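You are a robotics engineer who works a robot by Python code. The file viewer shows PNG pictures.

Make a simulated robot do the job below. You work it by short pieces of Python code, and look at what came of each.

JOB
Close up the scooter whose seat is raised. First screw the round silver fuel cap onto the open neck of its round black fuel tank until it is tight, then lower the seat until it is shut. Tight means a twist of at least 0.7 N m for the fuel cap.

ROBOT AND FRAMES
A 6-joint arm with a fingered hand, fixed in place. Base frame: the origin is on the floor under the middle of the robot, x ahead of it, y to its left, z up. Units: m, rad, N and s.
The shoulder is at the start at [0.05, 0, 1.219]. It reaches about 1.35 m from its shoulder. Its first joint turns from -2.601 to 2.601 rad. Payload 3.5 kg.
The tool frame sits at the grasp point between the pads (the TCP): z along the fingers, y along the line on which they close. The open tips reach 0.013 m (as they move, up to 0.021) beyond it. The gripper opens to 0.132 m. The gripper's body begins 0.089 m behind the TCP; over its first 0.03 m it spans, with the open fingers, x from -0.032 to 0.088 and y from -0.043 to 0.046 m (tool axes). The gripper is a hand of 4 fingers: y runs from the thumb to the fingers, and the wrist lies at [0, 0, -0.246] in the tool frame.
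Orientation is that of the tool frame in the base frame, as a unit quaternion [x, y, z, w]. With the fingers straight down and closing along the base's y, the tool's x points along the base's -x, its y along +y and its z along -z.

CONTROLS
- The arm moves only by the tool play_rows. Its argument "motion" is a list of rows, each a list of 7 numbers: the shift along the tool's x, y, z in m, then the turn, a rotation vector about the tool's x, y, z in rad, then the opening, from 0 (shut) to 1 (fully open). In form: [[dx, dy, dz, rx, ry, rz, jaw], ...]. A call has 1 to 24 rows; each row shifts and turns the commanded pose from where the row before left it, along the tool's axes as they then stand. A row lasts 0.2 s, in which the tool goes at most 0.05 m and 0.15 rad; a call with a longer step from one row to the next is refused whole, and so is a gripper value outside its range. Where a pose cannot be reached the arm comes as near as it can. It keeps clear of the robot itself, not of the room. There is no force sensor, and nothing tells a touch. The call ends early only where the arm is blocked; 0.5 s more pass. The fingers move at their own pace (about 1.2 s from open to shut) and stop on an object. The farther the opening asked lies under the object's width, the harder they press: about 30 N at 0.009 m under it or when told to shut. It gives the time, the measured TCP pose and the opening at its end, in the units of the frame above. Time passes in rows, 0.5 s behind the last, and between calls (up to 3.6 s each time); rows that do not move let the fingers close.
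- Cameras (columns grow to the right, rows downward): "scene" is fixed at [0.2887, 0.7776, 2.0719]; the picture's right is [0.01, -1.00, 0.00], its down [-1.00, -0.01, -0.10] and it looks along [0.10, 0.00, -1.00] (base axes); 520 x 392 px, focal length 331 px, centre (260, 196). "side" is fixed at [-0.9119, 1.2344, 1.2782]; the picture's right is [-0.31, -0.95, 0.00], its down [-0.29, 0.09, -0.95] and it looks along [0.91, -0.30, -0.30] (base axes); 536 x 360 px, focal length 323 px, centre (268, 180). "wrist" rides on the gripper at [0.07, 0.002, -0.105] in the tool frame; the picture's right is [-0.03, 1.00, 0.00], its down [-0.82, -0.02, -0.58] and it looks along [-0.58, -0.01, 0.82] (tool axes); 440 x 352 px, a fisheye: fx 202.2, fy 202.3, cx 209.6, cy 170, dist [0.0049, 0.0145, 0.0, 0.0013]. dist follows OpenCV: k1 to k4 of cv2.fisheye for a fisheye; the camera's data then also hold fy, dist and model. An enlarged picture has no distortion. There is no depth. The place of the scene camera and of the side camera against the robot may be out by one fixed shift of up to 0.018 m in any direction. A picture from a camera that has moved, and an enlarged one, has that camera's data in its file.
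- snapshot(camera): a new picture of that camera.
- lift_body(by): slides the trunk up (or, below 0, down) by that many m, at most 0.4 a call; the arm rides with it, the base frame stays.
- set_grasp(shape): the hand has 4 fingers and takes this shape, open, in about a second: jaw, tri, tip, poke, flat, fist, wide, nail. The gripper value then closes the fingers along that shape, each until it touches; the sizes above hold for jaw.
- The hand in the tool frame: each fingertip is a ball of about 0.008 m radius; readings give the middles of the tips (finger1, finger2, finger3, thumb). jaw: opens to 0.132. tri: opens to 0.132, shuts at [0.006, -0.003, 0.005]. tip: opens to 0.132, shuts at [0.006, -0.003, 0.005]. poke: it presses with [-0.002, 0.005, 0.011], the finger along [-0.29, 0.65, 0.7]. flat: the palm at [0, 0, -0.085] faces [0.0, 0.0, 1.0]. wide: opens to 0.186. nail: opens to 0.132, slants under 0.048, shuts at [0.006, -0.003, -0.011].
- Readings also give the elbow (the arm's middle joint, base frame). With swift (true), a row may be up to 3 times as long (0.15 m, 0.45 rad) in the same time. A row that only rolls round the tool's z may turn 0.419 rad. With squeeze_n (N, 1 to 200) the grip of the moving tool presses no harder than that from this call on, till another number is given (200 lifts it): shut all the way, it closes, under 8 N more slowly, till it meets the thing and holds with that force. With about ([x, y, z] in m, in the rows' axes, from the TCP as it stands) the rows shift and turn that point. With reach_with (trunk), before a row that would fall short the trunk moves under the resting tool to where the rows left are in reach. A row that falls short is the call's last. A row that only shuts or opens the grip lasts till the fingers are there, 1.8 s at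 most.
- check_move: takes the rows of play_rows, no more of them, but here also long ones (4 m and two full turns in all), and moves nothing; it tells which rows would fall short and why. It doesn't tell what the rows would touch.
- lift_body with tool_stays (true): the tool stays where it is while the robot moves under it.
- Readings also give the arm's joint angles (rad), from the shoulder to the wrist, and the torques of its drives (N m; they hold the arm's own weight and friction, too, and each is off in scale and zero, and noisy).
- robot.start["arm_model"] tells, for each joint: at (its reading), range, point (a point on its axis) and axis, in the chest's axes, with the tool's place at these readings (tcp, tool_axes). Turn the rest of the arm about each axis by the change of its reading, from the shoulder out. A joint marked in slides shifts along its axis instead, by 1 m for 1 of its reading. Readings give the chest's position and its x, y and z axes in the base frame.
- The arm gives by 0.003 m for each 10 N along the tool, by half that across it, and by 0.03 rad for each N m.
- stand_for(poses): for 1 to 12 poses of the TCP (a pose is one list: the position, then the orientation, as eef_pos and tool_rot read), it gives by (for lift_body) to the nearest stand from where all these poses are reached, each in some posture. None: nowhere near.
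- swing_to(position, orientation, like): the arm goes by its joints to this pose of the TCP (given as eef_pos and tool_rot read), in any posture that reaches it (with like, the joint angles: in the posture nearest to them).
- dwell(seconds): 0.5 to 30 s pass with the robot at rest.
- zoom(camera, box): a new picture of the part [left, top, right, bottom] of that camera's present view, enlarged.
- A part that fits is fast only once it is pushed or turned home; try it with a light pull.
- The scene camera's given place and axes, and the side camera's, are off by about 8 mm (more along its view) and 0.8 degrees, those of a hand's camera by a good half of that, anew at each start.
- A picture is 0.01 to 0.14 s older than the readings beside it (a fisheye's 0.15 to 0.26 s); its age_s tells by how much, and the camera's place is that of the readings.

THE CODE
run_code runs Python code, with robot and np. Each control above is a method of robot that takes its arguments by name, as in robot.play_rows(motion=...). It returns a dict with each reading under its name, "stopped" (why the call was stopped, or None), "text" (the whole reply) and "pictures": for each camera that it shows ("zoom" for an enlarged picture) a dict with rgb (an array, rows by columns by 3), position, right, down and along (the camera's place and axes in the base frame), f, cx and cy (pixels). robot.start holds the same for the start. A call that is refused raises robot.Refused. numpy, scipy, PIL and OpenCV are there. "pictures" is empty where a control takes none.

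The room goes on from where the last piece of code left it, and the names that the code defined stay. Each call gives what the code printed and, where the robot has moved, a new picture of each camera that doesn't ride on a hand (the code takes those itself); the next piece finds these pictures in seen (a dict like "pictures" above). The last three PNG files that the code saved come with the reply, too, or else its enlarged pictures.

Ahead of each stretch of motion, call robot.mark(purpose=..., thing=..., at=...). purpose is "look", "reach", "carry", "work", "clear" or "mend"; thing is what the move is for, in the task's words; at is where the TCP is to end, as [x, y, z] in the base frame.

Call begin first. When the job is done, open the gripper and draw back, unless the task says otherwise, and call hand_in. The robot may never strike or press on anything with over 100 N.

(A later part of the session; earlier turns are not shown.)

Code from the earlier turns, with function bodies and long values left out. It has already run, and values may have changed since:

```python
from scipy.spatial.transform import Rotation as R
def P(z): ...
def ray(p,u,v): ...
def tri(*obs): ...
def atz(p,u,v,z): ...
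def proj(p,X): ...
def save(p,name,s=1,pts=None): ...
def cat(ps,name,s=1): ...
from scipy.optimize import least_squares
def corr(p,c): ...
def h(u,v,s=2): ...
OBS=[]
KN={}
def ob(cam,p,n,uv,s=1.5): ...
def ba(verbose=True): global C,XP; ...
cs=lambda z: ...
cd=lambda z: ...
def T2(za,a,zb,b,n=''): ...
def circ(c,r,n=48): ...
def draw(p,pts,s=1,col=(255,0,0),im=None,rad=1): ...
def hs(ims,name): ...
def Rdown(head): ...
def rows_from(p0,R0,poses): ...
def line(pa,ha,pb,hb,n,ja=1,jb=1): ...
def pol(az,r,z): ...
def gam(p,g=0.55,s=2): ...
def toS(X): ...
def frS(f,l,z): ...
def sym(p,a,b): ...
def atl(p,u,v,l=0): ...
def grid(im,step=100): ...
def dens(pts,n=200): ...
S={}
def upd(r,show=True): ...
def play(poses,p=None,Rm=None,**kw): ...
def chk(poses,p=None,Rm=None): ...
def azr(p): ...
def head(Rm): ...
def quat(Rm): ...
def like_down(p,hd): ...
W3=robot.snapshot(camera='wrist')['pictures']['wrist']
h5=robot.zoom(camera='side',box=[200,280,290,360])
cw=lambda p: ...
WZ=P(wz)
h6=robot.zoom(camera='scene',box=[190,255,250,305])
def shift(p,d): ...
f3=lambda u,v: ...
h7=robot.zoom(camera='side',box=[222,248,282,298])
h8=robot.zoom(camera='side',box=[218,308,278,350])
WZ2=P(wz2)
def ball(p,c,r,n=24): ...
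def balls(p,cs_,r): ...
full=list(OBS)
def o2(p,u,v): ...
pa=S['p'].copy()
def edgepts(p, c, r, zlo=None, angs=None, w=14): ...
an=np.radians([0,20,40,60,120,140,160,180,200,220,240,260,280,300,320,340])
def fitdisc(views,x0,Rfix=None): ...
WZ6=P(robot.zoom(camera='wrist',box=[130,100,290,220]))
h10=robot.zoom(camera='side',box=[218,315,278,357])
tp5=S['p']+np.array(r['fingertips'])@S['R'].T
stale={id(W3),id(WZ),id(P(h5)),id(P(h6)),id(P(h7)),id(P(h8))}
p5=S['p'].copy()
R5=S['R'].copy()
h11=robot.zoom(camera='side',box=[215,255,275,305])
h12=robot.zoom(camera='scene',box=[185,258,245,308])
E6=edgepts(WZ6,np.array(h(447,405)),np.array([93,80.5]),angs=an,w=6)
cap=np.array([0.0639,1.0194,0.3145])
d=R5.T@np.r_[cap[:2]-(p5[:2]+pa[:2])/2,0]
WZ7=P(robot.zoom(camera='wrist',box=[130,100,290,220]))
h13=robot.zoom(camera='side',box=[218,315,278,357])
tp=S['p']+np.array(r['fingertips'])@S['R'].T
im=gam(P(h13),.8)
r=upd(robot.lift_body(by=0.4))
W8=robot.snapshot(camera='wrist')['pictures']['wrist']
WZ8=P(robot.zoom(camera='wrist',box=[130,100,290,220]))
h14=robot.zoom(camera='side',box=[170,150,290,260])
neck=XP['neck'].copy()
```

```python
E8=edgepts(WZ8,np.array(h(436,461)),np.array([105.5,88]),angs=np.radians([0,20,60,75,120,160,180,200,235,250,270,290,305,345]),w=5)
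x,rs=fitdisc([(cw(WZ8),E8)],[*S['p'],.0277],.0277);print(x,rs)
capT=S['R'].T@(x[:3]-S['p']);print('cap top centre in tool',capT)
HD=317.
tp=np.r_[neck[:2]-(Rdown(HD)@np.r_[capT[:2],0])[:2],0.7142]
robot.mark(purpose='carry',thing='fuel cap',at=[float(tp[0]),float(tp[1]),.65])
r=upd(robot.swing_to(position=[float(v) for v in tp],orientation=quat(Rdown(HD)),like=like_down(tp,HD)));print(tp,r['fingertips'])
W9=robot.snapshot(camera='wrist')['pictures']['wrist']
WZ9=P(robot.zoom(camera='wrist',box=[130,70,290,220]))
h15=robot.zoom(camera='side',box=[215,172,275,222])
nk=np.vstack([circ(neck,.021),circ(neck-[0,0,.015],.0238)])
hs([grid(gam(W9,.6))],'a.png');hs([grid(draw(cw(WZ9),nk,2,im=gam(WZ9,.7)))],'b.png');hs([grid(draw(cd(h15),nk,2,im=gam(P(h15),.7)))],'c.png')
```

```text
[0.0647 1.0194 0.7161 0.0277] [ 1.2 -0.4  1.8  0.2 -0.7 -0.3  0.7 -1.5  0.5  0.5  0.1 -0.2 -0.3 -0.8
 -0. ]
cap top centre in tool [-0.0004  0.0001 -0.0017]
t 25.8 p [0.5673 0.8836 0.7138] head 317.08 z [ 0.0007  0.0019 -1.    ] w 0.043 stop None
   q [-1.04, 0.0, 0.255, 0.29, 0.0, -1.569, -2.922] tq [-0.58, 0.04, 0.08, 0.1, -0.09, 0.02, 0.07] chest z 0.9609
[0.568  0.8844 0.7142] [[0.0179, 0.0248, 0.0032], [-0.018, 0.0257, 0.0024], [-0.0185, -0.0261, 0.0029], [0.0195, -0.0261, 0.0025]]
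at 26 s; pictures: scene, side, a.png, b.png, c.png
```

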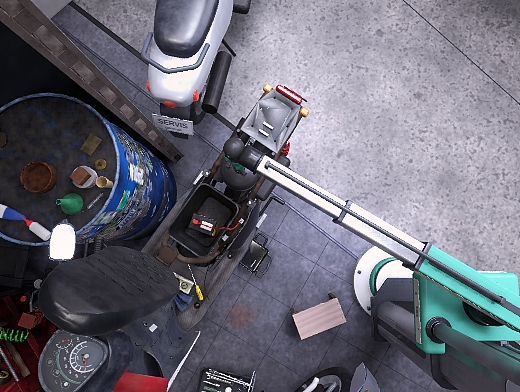

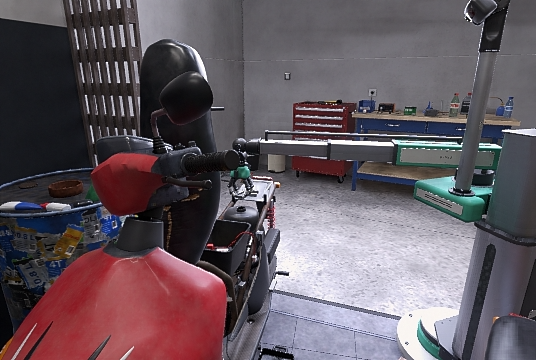

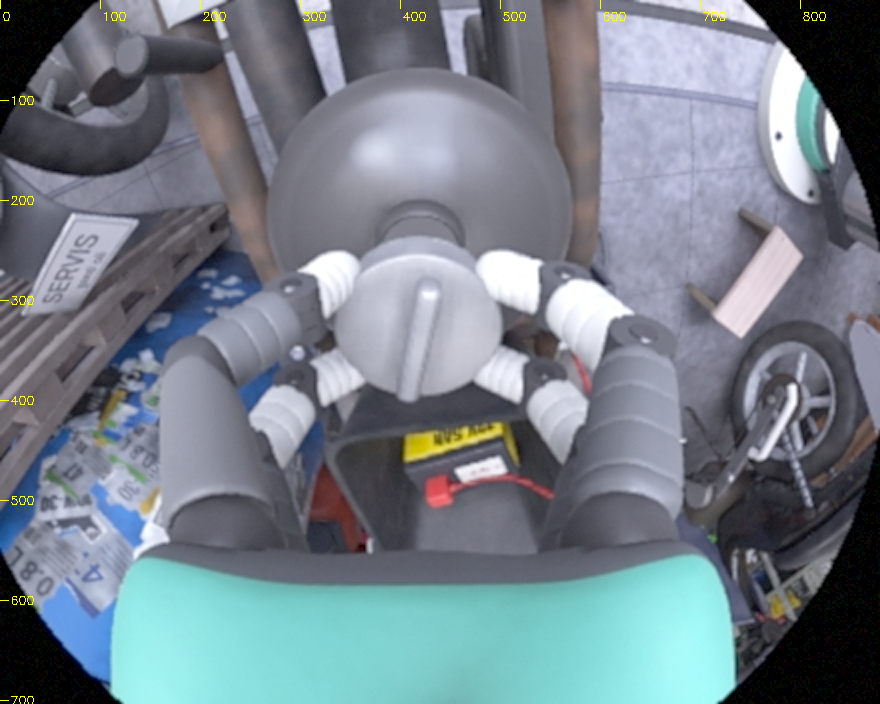

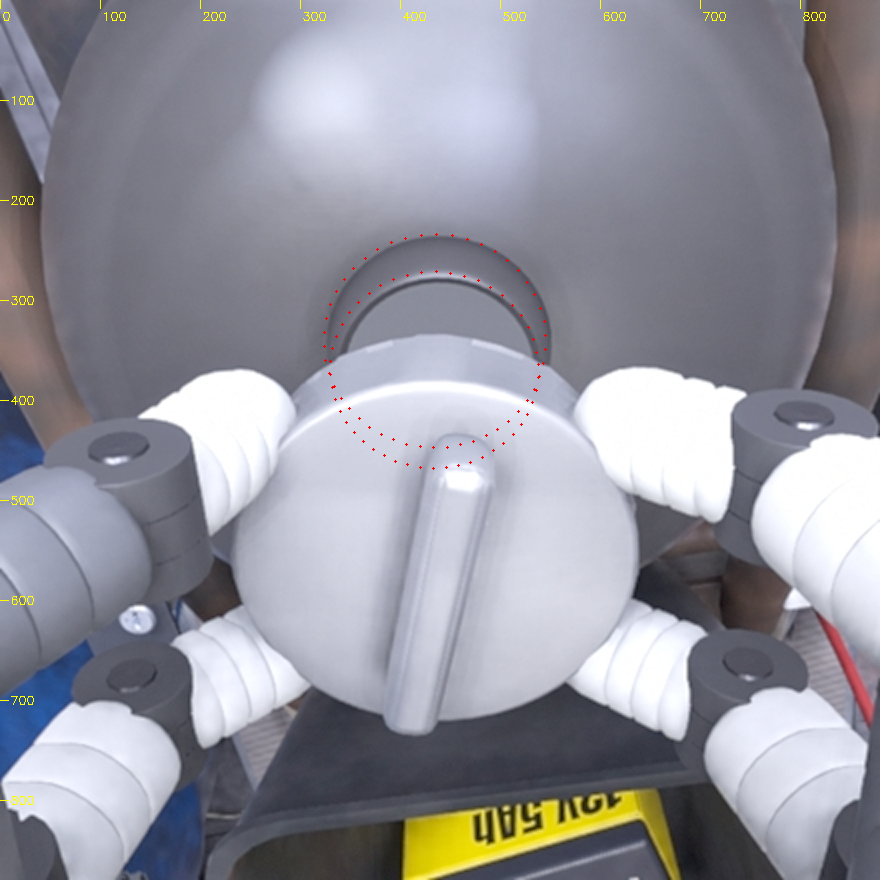

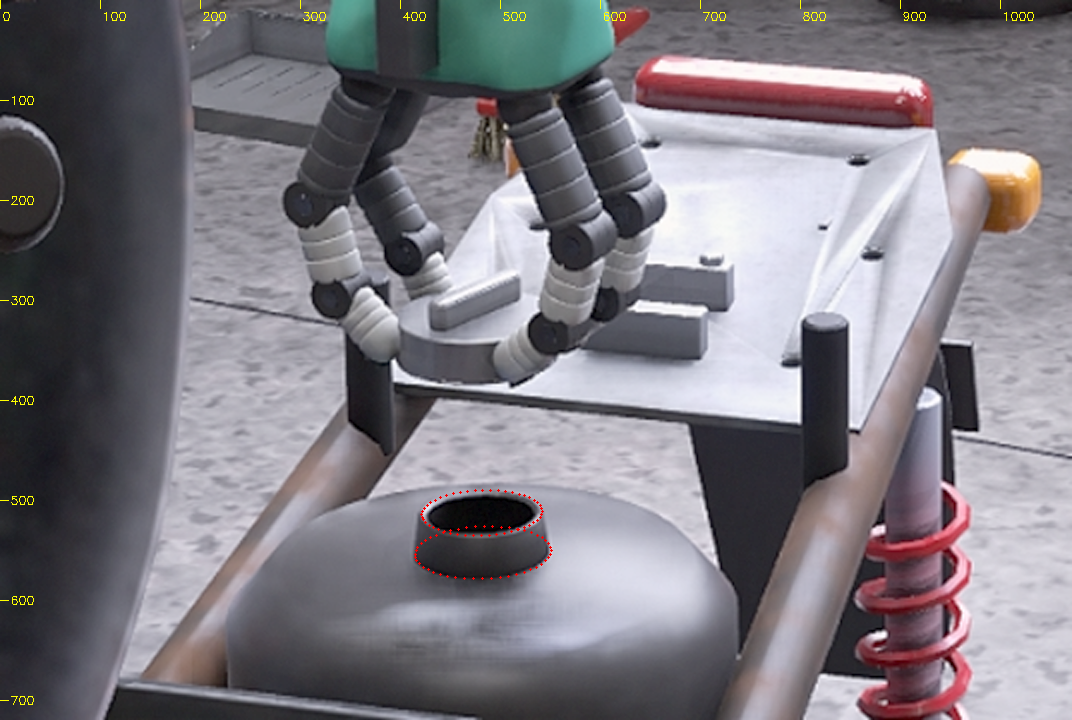

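```python
h16=robot.zoom(camera='side',box=[225,183,265,217])
p9=S['p'].copy();R9=S['R'].copy()
ct=p9+R9@capT
cp=np.vstack([circ(ct,.0277),circ(ct-[0,0,.016],.0277)])
tp9=p9+np.array(r['fingertips'])@R9.T
im=gam(P(h16),.8);draw(cd(h16),nk,2,im=im);draw(cd(h16),cp,2,im=im);draw(cd(h16),balls(cd(h16),tp9,.008),2,im=im,col=(0,255,0))
hs([grid(im)],'a.png')
WZ10=P(robot.zoom(camera='wrist',box=[160,90,260,205]))
im=gam(WZ10,1.3);draw(cw(WZ10),nk,2,im=im);draw(cw(WZ10),cp,2,im=im)
hs([grid(im)],'b.png')
```

```text
at 26 s; pictures: a.png, b.png
```

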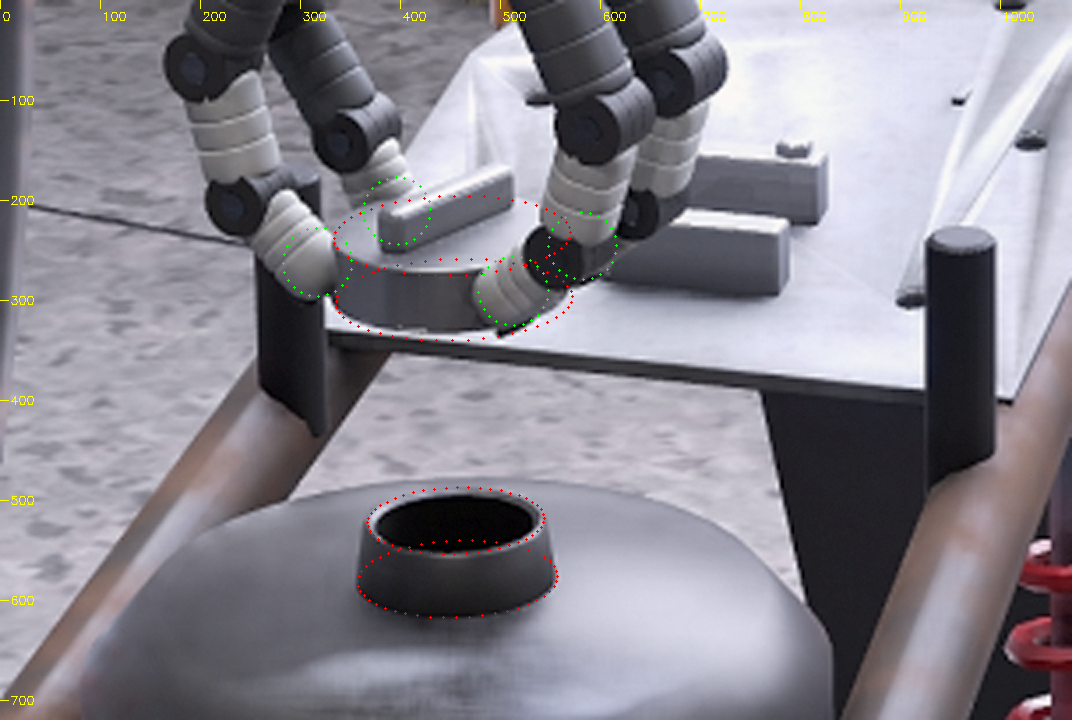

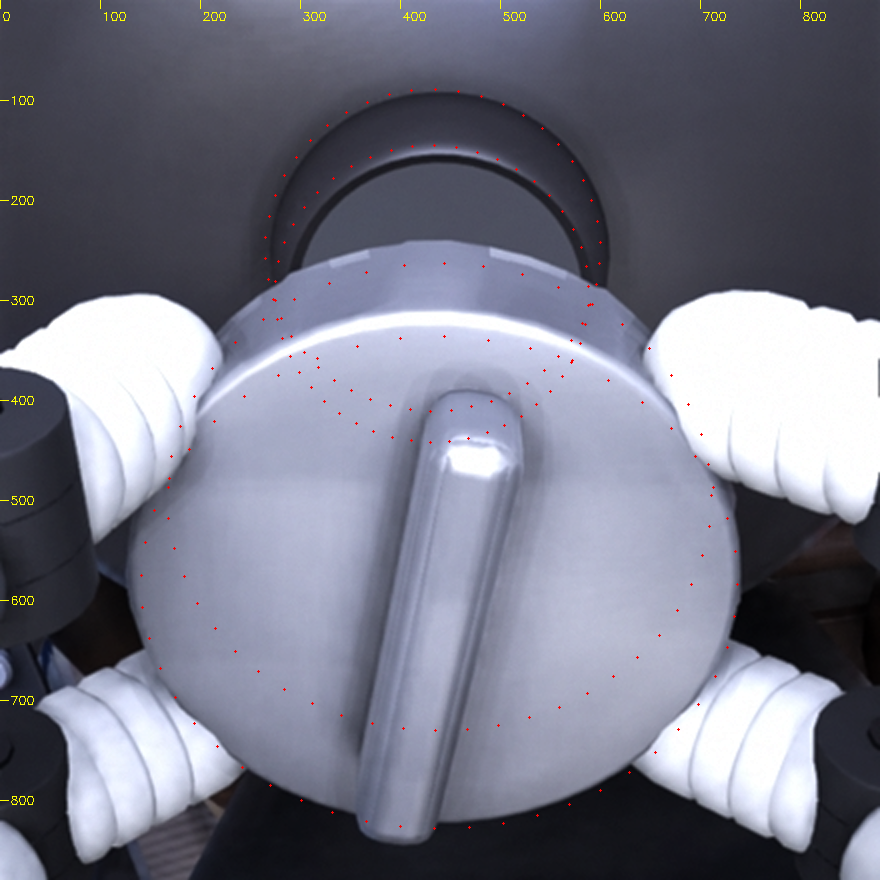

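```python
robot.mark(purpose='carry',thing='fuel cap',at=[.5676,.8846,.648])
r=upd(robot.lift_body(by=-0.064))
r=upd(robot.dwell(seconds=0.5));print(r['fingertips'],r['chest position'][2]-r['eef_pos'][2])
capT=np.array([0.0009,-0.0002,-0.0025])
def view(tag=''):
    global hh,ww
    hh=robot.zoom(camera='side',box=[227,195,257,220]);ww=P(robot.zoom(camera='wrist',box=[130,70,290,220]))
    ct=S['p']+S['R']@capT;cp=np.vstack([circ(ct,.0275),circ(ct-[0,0,.016],.0275)])
    im=gam(P(hh),.8);draw(cd(hh),nk,2,im=im,col=(0,255,0));draw(cd(hh),cp,2,im=im);hs([grid(im)],'a.png')
    im=gam(ww,1.0);draw(cw(ww),cp,2,im=im);hs([grid(im)],'b.png')
view()
```

```text
t 27.0 p [0.5682 0.8838 0.6535] head 316.93 z [-0.0052  0.0085 -0.9999] w 0.0432 stop None
   q [-1.038, 0.0, 0.255, 0.29, 0.009, -1.569, -2.923] tq [-0.67, 0.02, -0.92, -0.99, -0.08, -0.15, 0.0] chest z 0.897
t 27.5 p [0.5681 0.8838 0.6534] head 316.93 z [-0.0078  0.0074 -0.9999] w 0.0432 stop None
   q [-1.038, 0.0, 0.255, 0.29, 0.012, -1.571, -2.925] tq [-0.8, 0.05, -0.83, -0.73, -0.1, -0.22, 0.04] chest z 0.8968
[[0.0178, 0.025, 0.0018], [-0.0176, 0.0242, 0.0007], [-0.0185, -0.0261, 0.0029], [0.0204, -0.0275, 0.0036]] 0.24340000000000006
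at 28 s; pictures: scene, side, a.png, b.png
```

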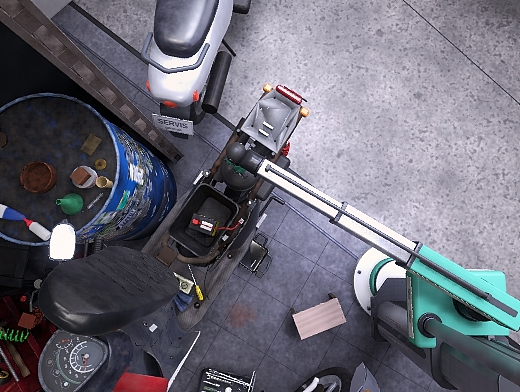

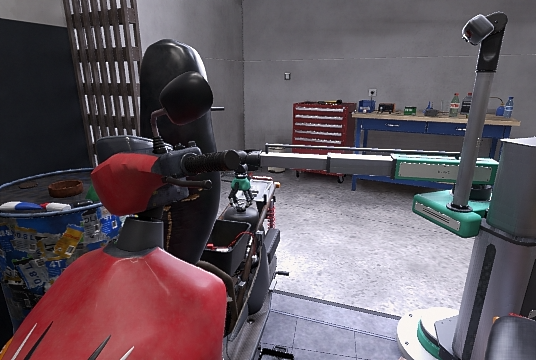

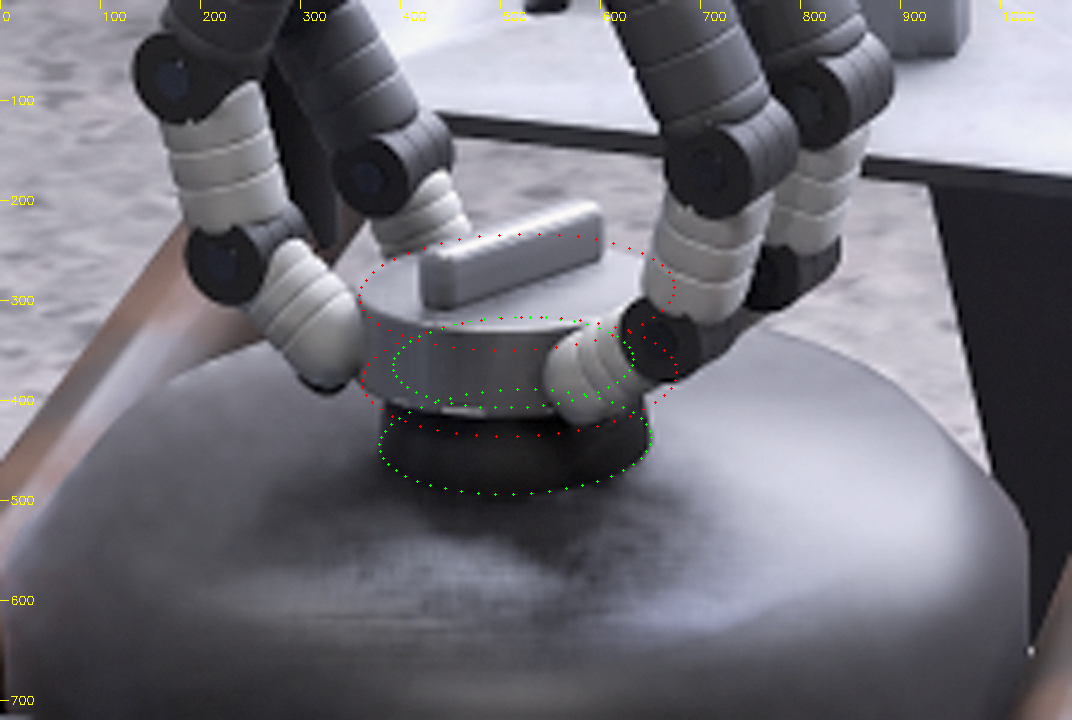

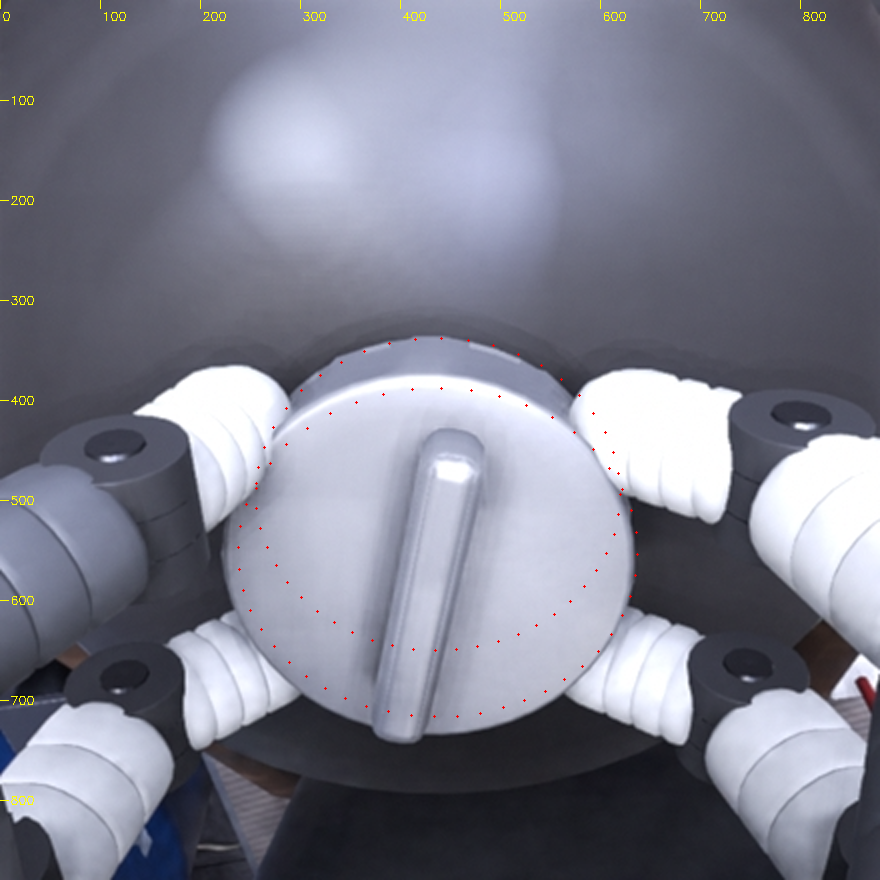

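```python
hA=robot.zoom(camera='side',box=[231,199,253,215]);hB=robot.zoom(camera='scene',box=[222,150,258,186])
wA=P(robot.zoom(camera='wrist',box=[160,105,260,210]))
wB=P(robot.zoom(camera='wrist',box=[100,20,320,220]))
hs([grid(gam(P(hA),.7))],'a.png');hs([grid(gam(P(hB),.7))],'b.png');hs([grid(gam(wA,1.3)),grid(gam(wB,.7))],'c.png')
```

```text
at 28 s; pictures: a.png, b.png, c.png
```

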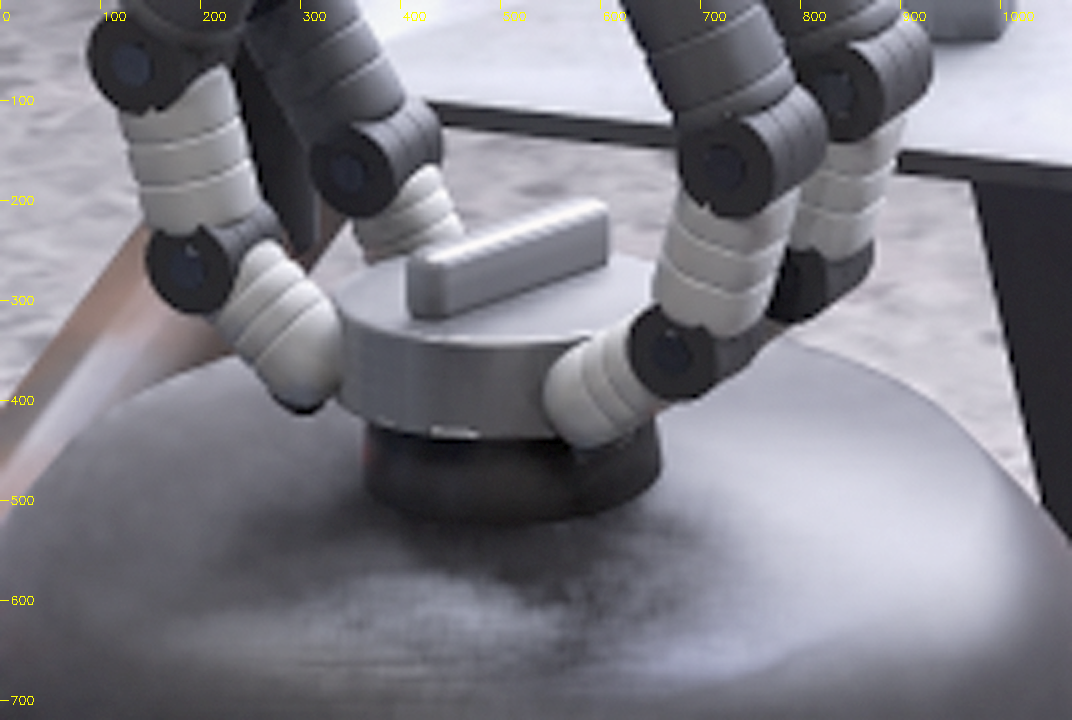

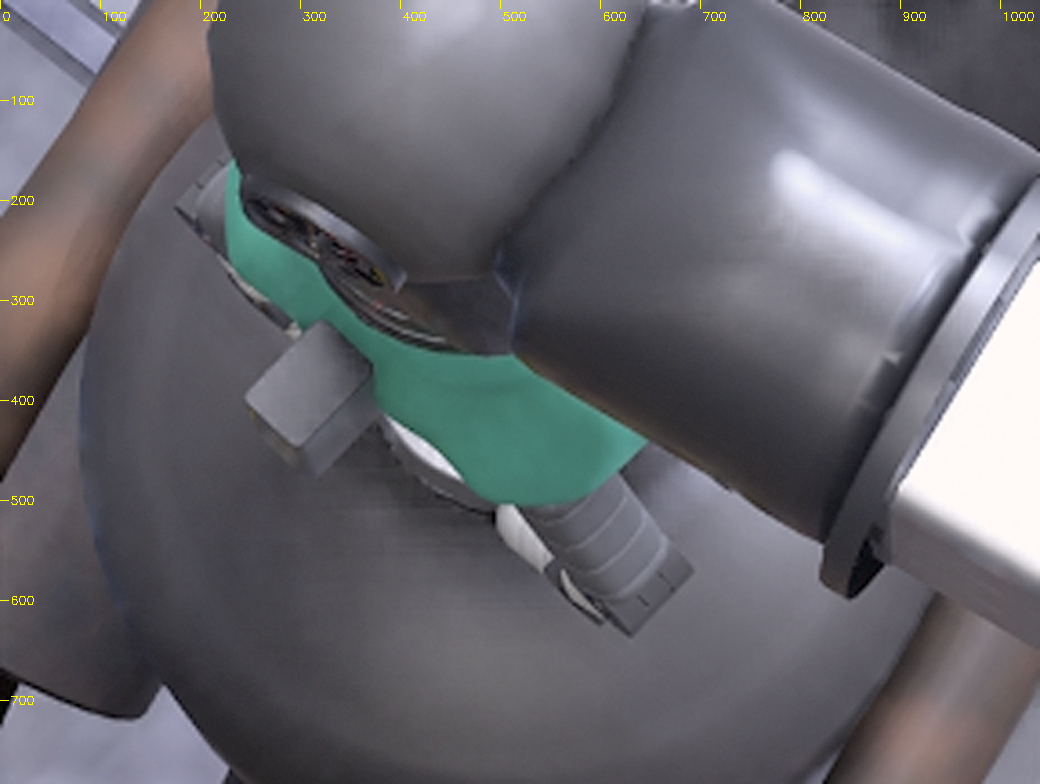

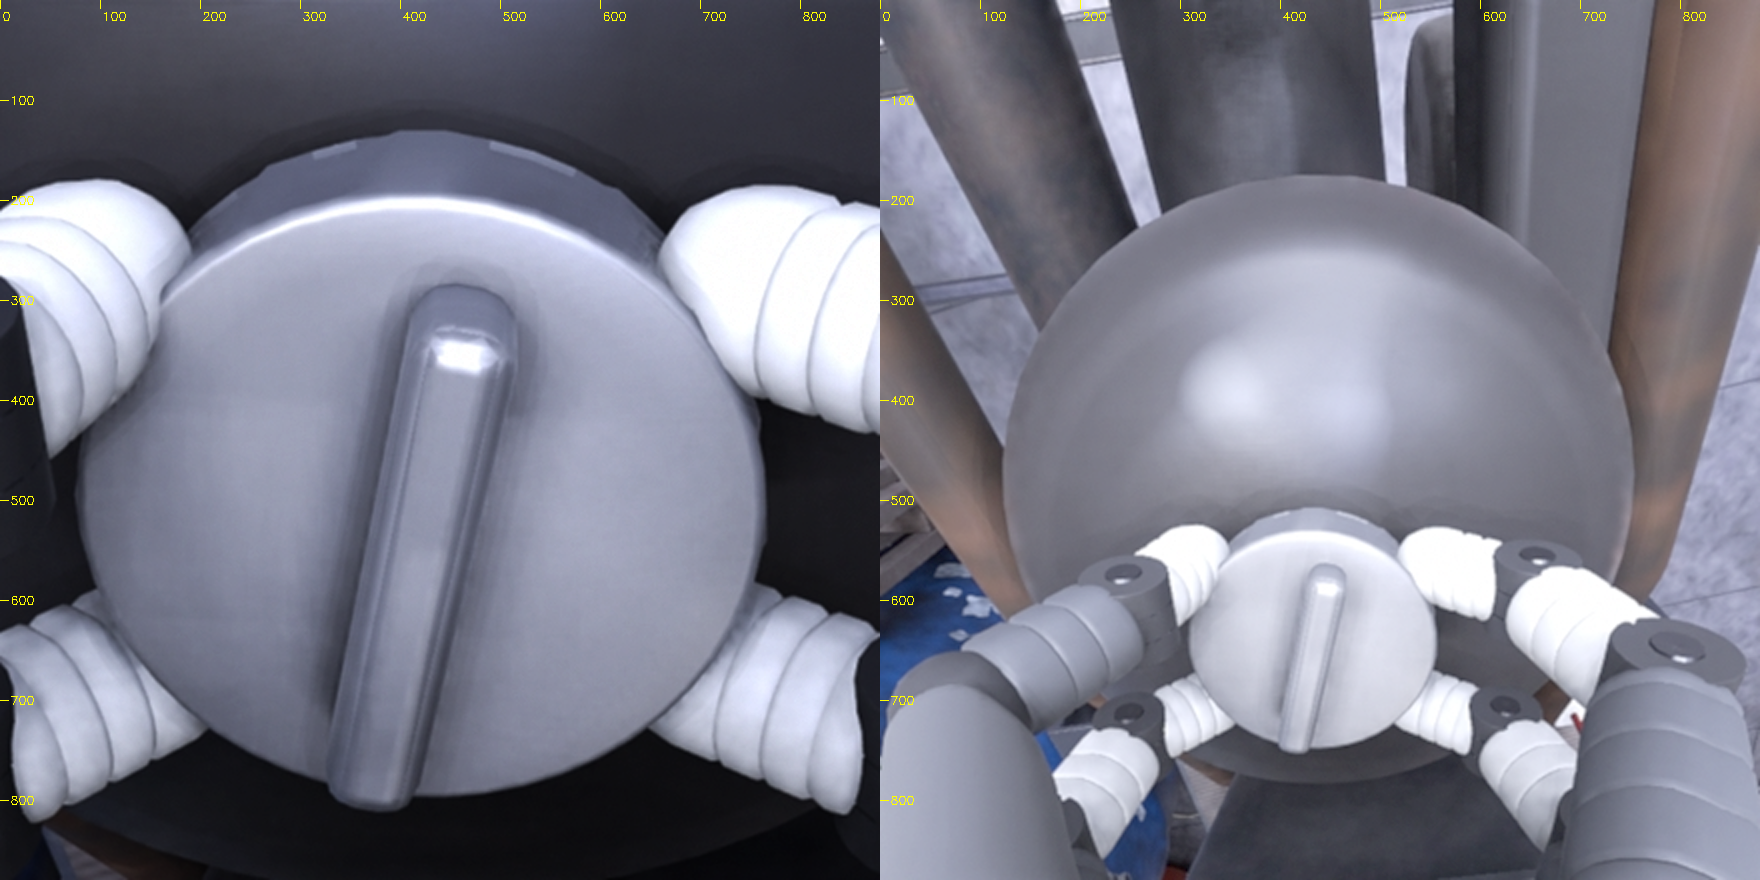

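```python
def curve_d(p,pts3,uv):
    q=proj(p,pts3);out=[]
    for a in uv:
        a=np.array(h(*a));i=np.argmin(np.linalg.norm(q-a,axis=1));t=q[(i+1)%len(q)]-q[i-1];t/=np.linalg.norm(t)
        dist=np.linalg.norm(pts3[0]-p['position'])
        out.append((t[0]*(a-q[i])[1]-t[1]*(a-q[i])[0])/p['f']*dist*1000)
    return out
def ring(c,tilt,r,dz,n=360):
    return c+R.from_rotvec([tilt[0],tilt[1],0]).apply(circ([0,0,dz],r,n))
def fitcap(obs,x0,shape=None):
    def res(x):
        Rt_,Rb,H=shape if shape is not None else x[5:8];rr=[]
        for p,kind,uv in obs: rr+=curve_d(p,ring(x[:3],x[3:5],Rt_ if kind=='t' else Rb,0 if kind=='t' else -H),uv)
        if shape is None: rr+=[(x[5]-.0273)/.001,(x[6]-.0275)/.001,(x[7]-.015)/.003]
        return np.array(rr)
    s=least_squares(res,x0,x_scale=.01);return s.x,np.round(s.fun,1)
o_now=[(cd(hA),'t',[(345,315),(380,332),(430,341),(500,344),(560,341)]),(cd(hA),'b',[(345,405),(380,424),(430,435),(500,439),(550,437)]),
 (cw(wA),'t',[(78,500),(766,510),(430,197),(430,797),(165,295),(690,295),(200,720),(660,720)]),(cw(wA),'b',[(430,130),(270,165),(600,172)])]
o_pre=[(cd(h16),'t',[(340,248),(380,263),(430,269),(470,269)]),(cd(h16),'b',[(342,308),(380,323),(430,330),(480,330)]),
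 (cw(WZ10),'t',[(129,570),(740,570),(435,311),(470,821),(200,407),(665,407),(245,765),(640,760)]),(cw(WZ10),'b',[(430,240),(290,277),(585,277)])]
x,rs=fitcap(o_pre,[*ct,0,0,.0273,.0275,.015]);print('before',x,rs,'off',R9.T@(x[:3]-p9));shape=x[5:8]
xn,rs=fitcap(o_now,[*(S['p']+S['R']@capT),0,0],shape);print('now',xn,rs,'off',S['R'].T@(xn[:3]-S['p']))
n_=R.from_rotvec([xn[3],xn[4],0]).apply([0,0,1]);bot=xn[:3]-shape[2]*n_;print('normal',n_,'bottom',bot,'bottom-neck (tool)',R9.T@(bot-neck))
xs,rs=fitcap(o_now+[(cs(hB),'t',[(385,418),(420,452),(462,478)]),(cs(hB),'b',[(385,440),(430,486),(490,514)])],xn,shape);print('with scene',xs,rs)
# neck from the side and wrist views
def resn(x):
    rr=curve_d(cd(h16),ring(x[:3],[0,0],x[3],0),[(367,524),(545,520),(455,488),(455,553)])+curve_d(cd(h16),ring(x[:3],[0,0],x[4],-x[5]),[(356,588),(557,577),(455,618)])
    rr+=curve_d(cw(WZ10),ring(x[:3],[0,0],x[3],0),[(440,148),(330,188),(550,195),(287,250),(590,255)])+curve_d(cw(WZ10),ring(x[:3],[0,0],x[4],-x[5]),[(440,92),(270,250),(608,245),(320,138),(560,138)])
    return rr
s=least_squares(resn,[*neck,.021,.0238,.015],x_scale=.01);print('neck',s.x,np.round(s.fun,1))
```

```text
before [ 0.5687  0.8828  0.716  -0.0056  0.0204  0.0279  0.0282  0.0151] [ 0.4 -0.1 -0.   0.2  0.1 -0.4 -0.2  0.2  0.2  0.1  0.1  0.1 -0.3 -0.2
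  0.2  0.2  0.3  0.1  0.3  0.6  0.7  0. ] off [ 0.0016 -0.0004 -0.0022]
now [0.57   0.8836 0.6567 0.0383 0.0753] [ 0.1  0.3  0.1 -0.1 -0.2 -0.2  0.2  0.2  0.1  0.1  0.5 -0.1 -0.   0.7
  0.1  0.8  0.5  0.5  0.   0.2  0.4] off [ 0.0015 -0.0012 -0.0033]
normal [ 0.0752 -0.0382  0.9964] bottom [0.5689 0.8842 0.6417] bottom-neck (tool) [ 0.0012 -0.0006  0.0016]
with scene [0.5705 0.8834 0.6569 0.0288 0.0687] [ 0.3  0.5  0.2  0.   0.   0.   0.4  0.4  0.3  0.3  0.2 -0.  -0.3  1.
 -0.3  0.6  0.7  0.8 -0.5 -0.4 -0.  -0.4 -1.7 -1.6  0.3 -0.5  0.2]
neck [0.5667 0.8846 0.6436 0.0212 0.0241 0.0151] [ 0.  -0.2 -0.3 -0.3  0.4 -0.6 -0.2  0.2  0.  -0.1 -0.   0.2  0.  -0.3
  0.2 -0.1  0.5]
at 28 s; pictures: none, as the robot has not moved
```

```python
neck=np.array([0.5669,0.8846,0.6436]);nk=np.vstack([circ(neck,.0212),circ(neck-[0,0,.015],.024)])
robot.mark(purpose='mend',thing='fuel cap',at=[.5657,.8855,.650])
r=upd(robot.play_rows(motion=[[-.0017,.0003,0,0,0,0,0],[-.0016,.0003,0,0,0,0,0]]));print(r['fingertips'],r['chest position'][2]-r['eef_pos'][2],[l for l in r['text'].split('\n') if 'reach' in l])
capT=np.array([0.0015,-0.0006,-0.003])
view()
```

```text
t 28.2 p [0.5665 0.8841 0.6527] head 316.93 z [-0.006   0.0067 -1.    ] w 0.0435 stop None
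   q [-1.04, 0.0, 0.257, 0.29, 0.009, -1.573, -2.922] tq [-8.8, 0.01, -0.55, -0.96, 1.45, -0.17, 0.12] chest z 0.8967
[[0.0178, 0.025, 0.0018], [-0.0177, 0.0226, 0.0008], [-0.0185, -0.0261, 0.0029], [0.0204, -0.0275, 0.0036]] 0.2440000000000001 []
at 28 s; pictures: scene, side, a.png, b.png
```

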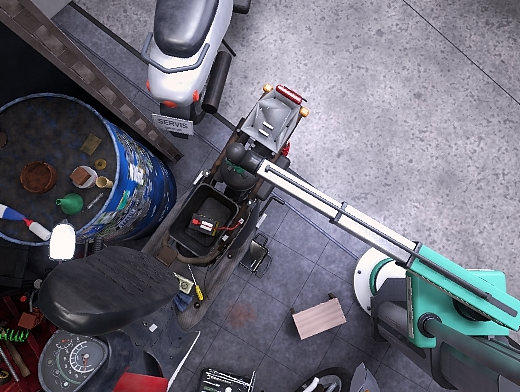

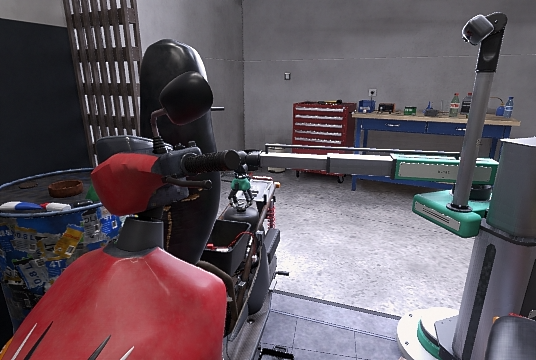

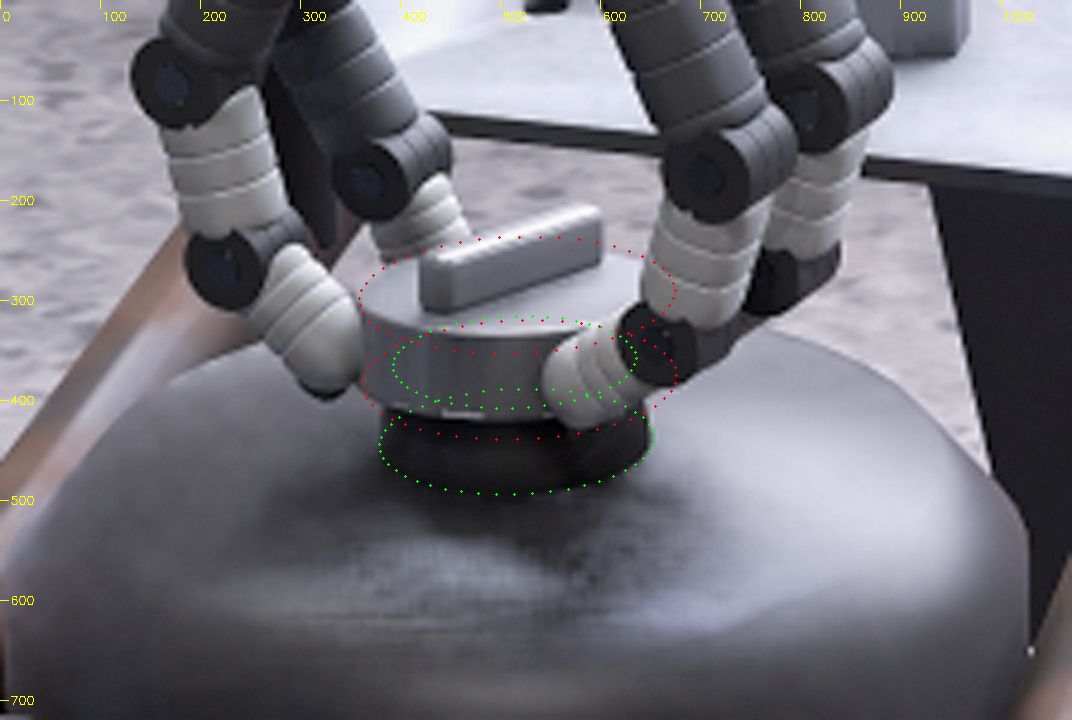

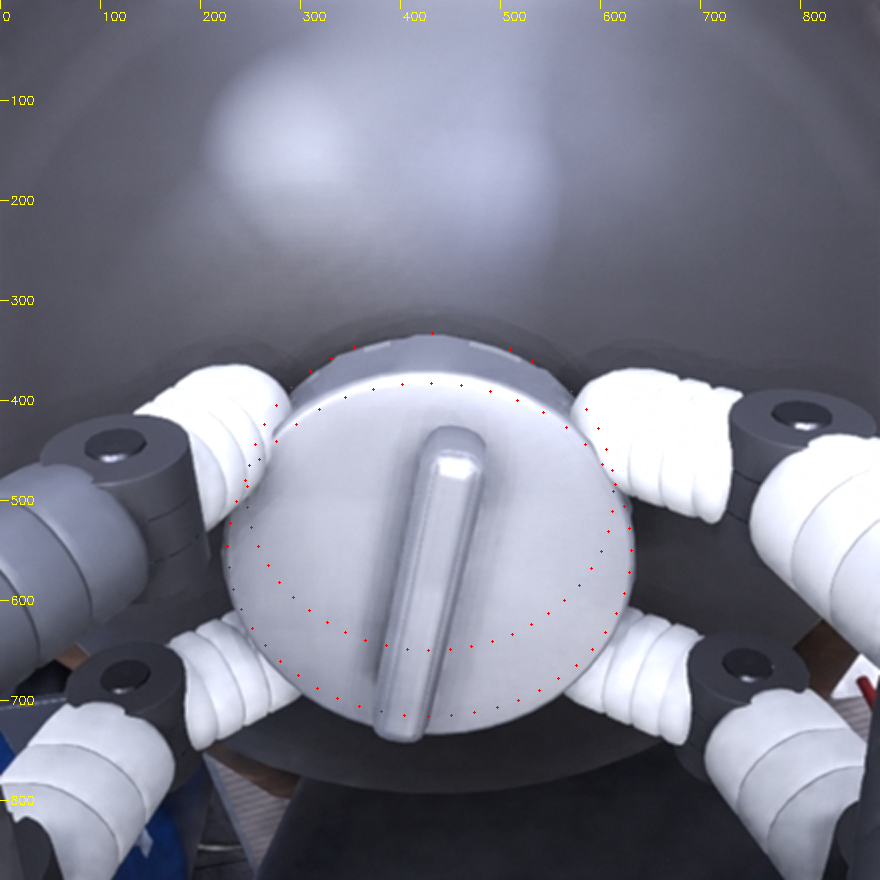

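```python
robot.mark(purpose='mend',thing='fuel cap',at=[.5657,.8855,.654])
r=upd(robot.lift_body(by=0.004))
r=upd(robot.dwell(seconds=0.5));print(r['fingertips'],r['chest position'][2]-r['eef_pos'][2])
def view2():
    global hA,wA
    hA=robot.zoom(camera='side',box=[231,199,253,215]);wA=P(robot.zoom(camera='wrist',box=[160,105,260,210]))
    hs([grid(gam(P(hA),.7))],'a.png');hs([grid(gam(wA,1.3))],'b.png')
view2()
```

```text
t 29.0 p [0.5646 0.8868 0.6545] head 316.93 z [ 0. -0. -1.] w 0.043 stop None
   q [-1.044, 0.0, 0.255, 0.29, 0.0, -1.571, -2.918] tq [-2.49, 0.01, 1.33, 1.4, 0.37, 0.56, 0.07] chest z 0.9013
t 29.6 p [0.5646 0.8869 0.6546] head 316.93 z [ 0.0026  0.0011 -1.    ] w 0.043 stop None
   q [-1.044, 0.0, 0.255, 0.29, -0.002, -1.569, -2.916] tq [-2.3, 0.06, 1.61, 1.59, 0.45, 0.54, 0.03] chest z 0.9015
[[0.0178, 0.0253, 0.0023], [-0.0189, 0.0242, 0.0026], [-0.018, -0.026, 0.0029], [0.0195, -0.0253, 0.003]] 0.2469
at 30 s; pictures: scene, side, a.png, b.png
```

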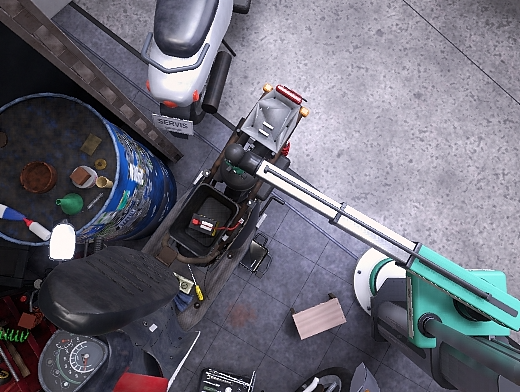

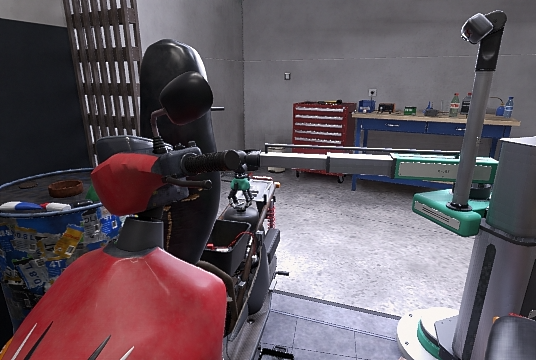

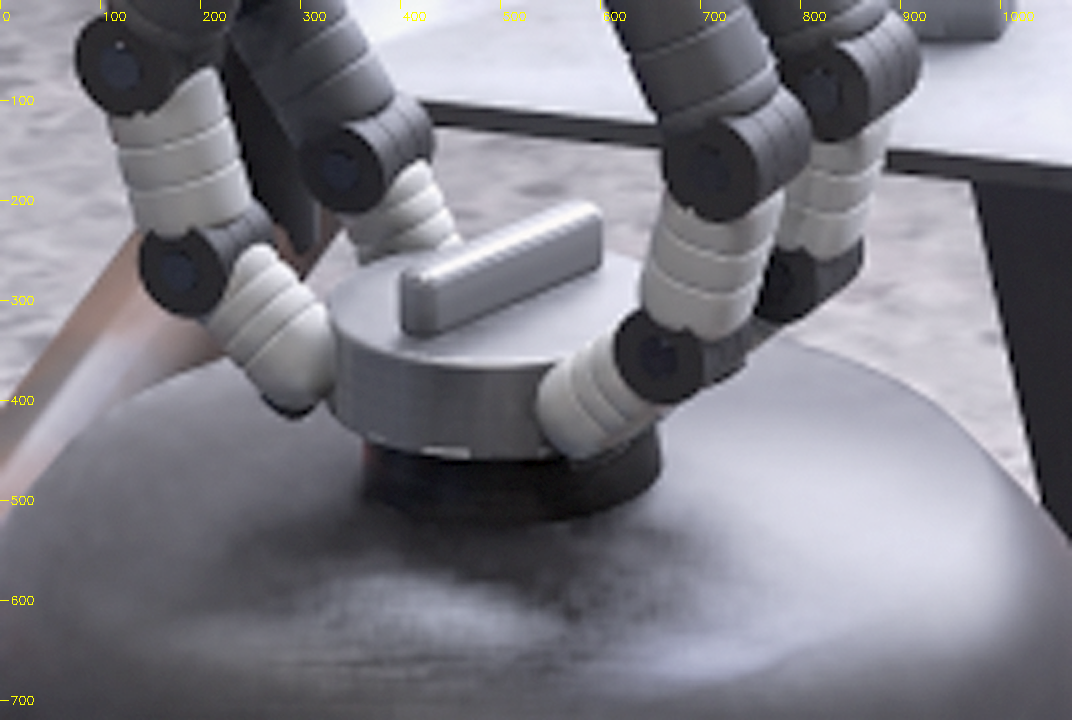

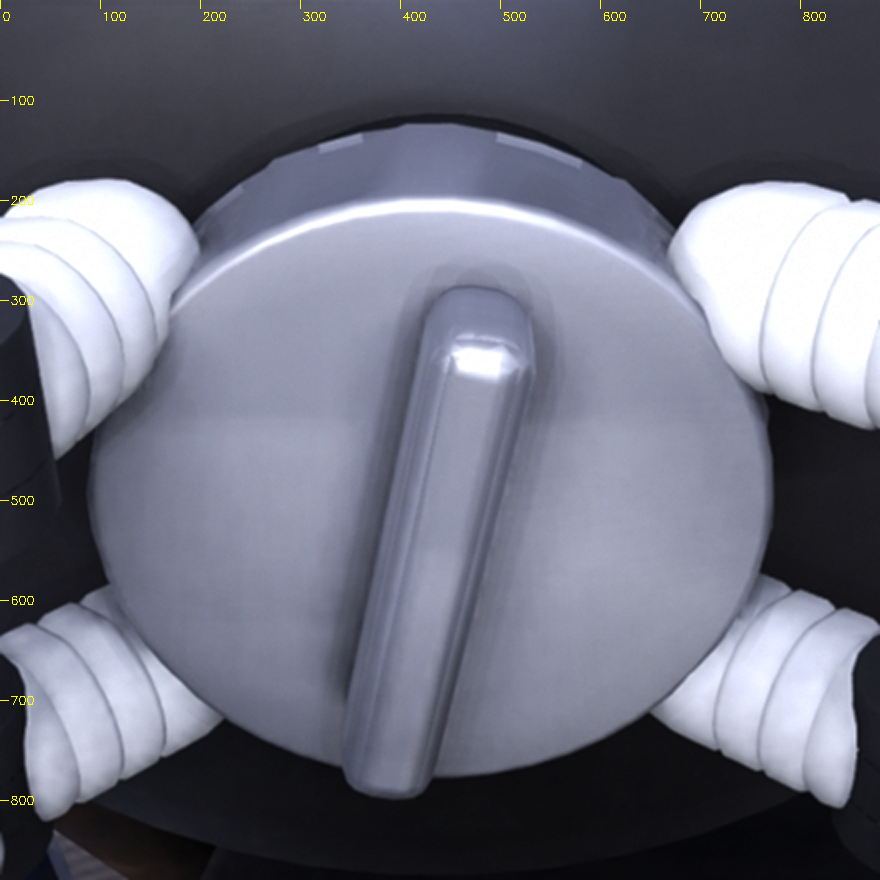

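```python
robot.mark(purpose='carry',thing='fuel cap',at=[.5657,.8857,.648])
r=upd(robot.play_rows(motion=[[.0013,.0008,0,0,0,0,0]]))
r=upd(robot.lift_body(by=-0.007))
r=upd(robot.dwell(seconds=0.5));print(r['fingertips'],r['chest position'][2]-r['eef_pos'][2])
view2()
```

```text
t 30.0 p [0.5644 0.886  0.6547] head 316.93 z [ 0.0026  0.0011 -1.    ] w 0.043 stop None
   q [-1.044, 0.0, 0.255, 0.288, 0.0, -1.569, -2.918] tq [0.47, 0.04, 0.41, 0.17, 0.01, 0.06, 0.0] chest z 0.9015
t 30.6 p [0.5661 0.8844 0.6471] head 316.93 z [ 0.0026  0.0011 -1.    ] w 0.043 stop None
   q [-1.044, 0.0, 0.255, 0.288, 0.0, -1.569, -2.918] tq [-0.9, 0.01, 0.87, 0.45, 0.18, 0.17, 0.01] chest z 0.8936
t 31.1 p [0.5661 0.8844 0.6476] head 316.93 z [ 0.0026  0.0011 -1.    ] w 0.0431 stop None
   q [-1.044, 0.0, 0.255, 0.288, 0.0, -1.569, -2.918] tq [-1.39, 0.06, 0.91, 1.03, 0.3, 0.23, 0.01] chest z 0.894
[[0.0178, 0.0253, 0.0023], [-0.0189, 0.0242, 0.0026], [-0.0181, -0.0268, 0.003], [0.0198, -0.0268, 0.0047]] 0.24640000000000006
at 31 s; pictures: scene, side, a.png, b.png
```

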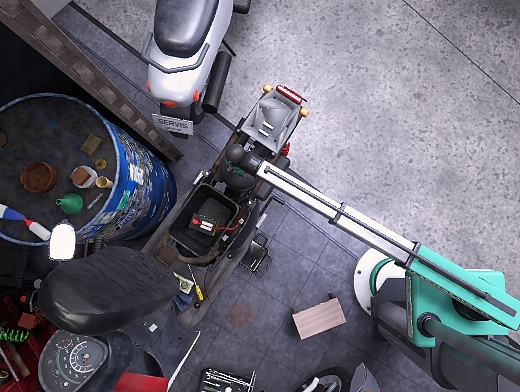

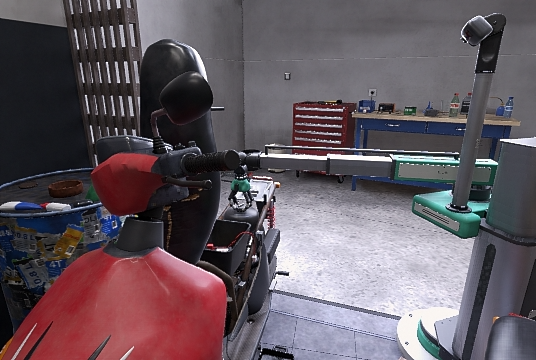

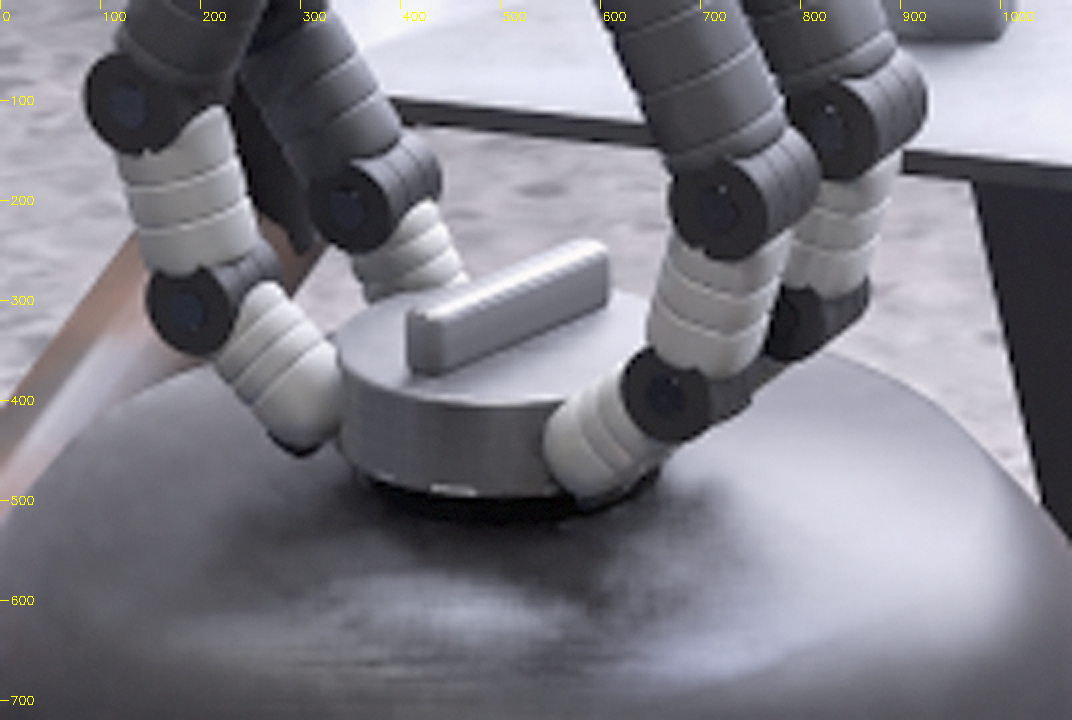

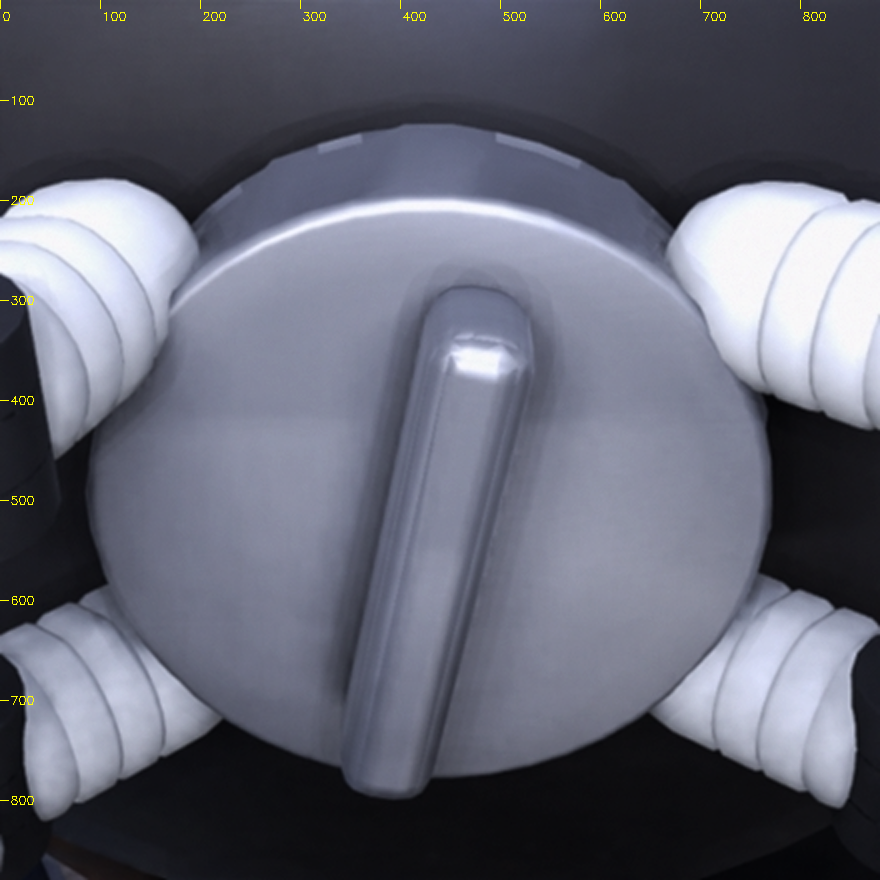

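```python
r=upd(robot.lift_body(by=-0.004))
r=upd(robot.dwell(seconds=0.5));print(r['fingertips'],r['chest position'][2]-r['eef_pos'][2])
view2()
def turn_rows(total,step,j=0.0):
    n=int(np.ceil(abs(total)/step));return [[0,0,0,0,0,float(total/n),j] for _ in range(n)]
print(robot.check_move(motion=turn_rows(5.8,.3),about=[.0013,0,0])['text'] if False else '')
print(robot.check_move(motion=turn_rows(5.8,.3))['text']);print(r['text'])
```

```text
t 31.8 p [0.5648 0.8851 0.6446] head 317.18 z [ 0.0041  0.0049 -1.    ] w 0.0431 stop None
   q [-1.044, 0.0, 0.255, 0.288, -0.002, -1.567, -2.92] tq [-1.0, 0.01, -1.37, -1.46, 0.14, -0.3, 0.03] chest z 0.8896
t 32.3 p [0.5648 0.8852 0.6445] head 317.18 z [ 0.0041  0.0049 -1.    ] w 0.0433 stop None
   q [-1.044, 0.0, 0.255, 0.288, -0.002, -1.566, -2.922] tq [-0.67, 0.03, -1.35, -1.45, 0.23, -0.51, 0.08] chest z 0.8893
[[0.0178, 0.0253, 0.0023], [-0.0189, 0.0242, 0.0026], [-0.0181, -0.0268, 0.003], [0.0192, -0.0256, 0.0032]] 0.24480000000000002

every row is in reach
fingertips at the last pose, as now bent (base frame): [[0.576, 0.856, 0.64], [0.542, 0.867, 0.641], [0.555, 0.916, 0.64], [0.592, 0.905, 0.64]]
time_s: 32.3
eef_pos: [0.5648, 0.8852, 0.6445]
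tool_rot: [0.931, -0.365, 0.001, -0.003]
width: 0.0433
shape: jaw
fingertips: [[0.0178, 0.0253, 0.0023], [-0.0189, 0.0242, 0.0026], [-0.0181, -0.0268, 0.003], [0.0192, -0.0256, 0.0032]]
joint angles: [-1.044, 0.0, 0.255, 0.288, -0.002, -1.566, -2.922]
joint torques: [-0.67, 0.03, -1.35, -1.45, 0.23, -0.51, 0.08]
elbow: [0.5153, 0.7959, 0.8895]
trunk travel left (down, up): [-0.554, 0.416]
chest position: [-0.0011, -0.002, 0.8893]
chest axes: [[1.0, 0.0, 0.0011], [0.0, 1.0, 0.0018], [-0.0011, -0.0018, 1.0]]
at 32 s; pictures: scene, side, a.png, b.png
```

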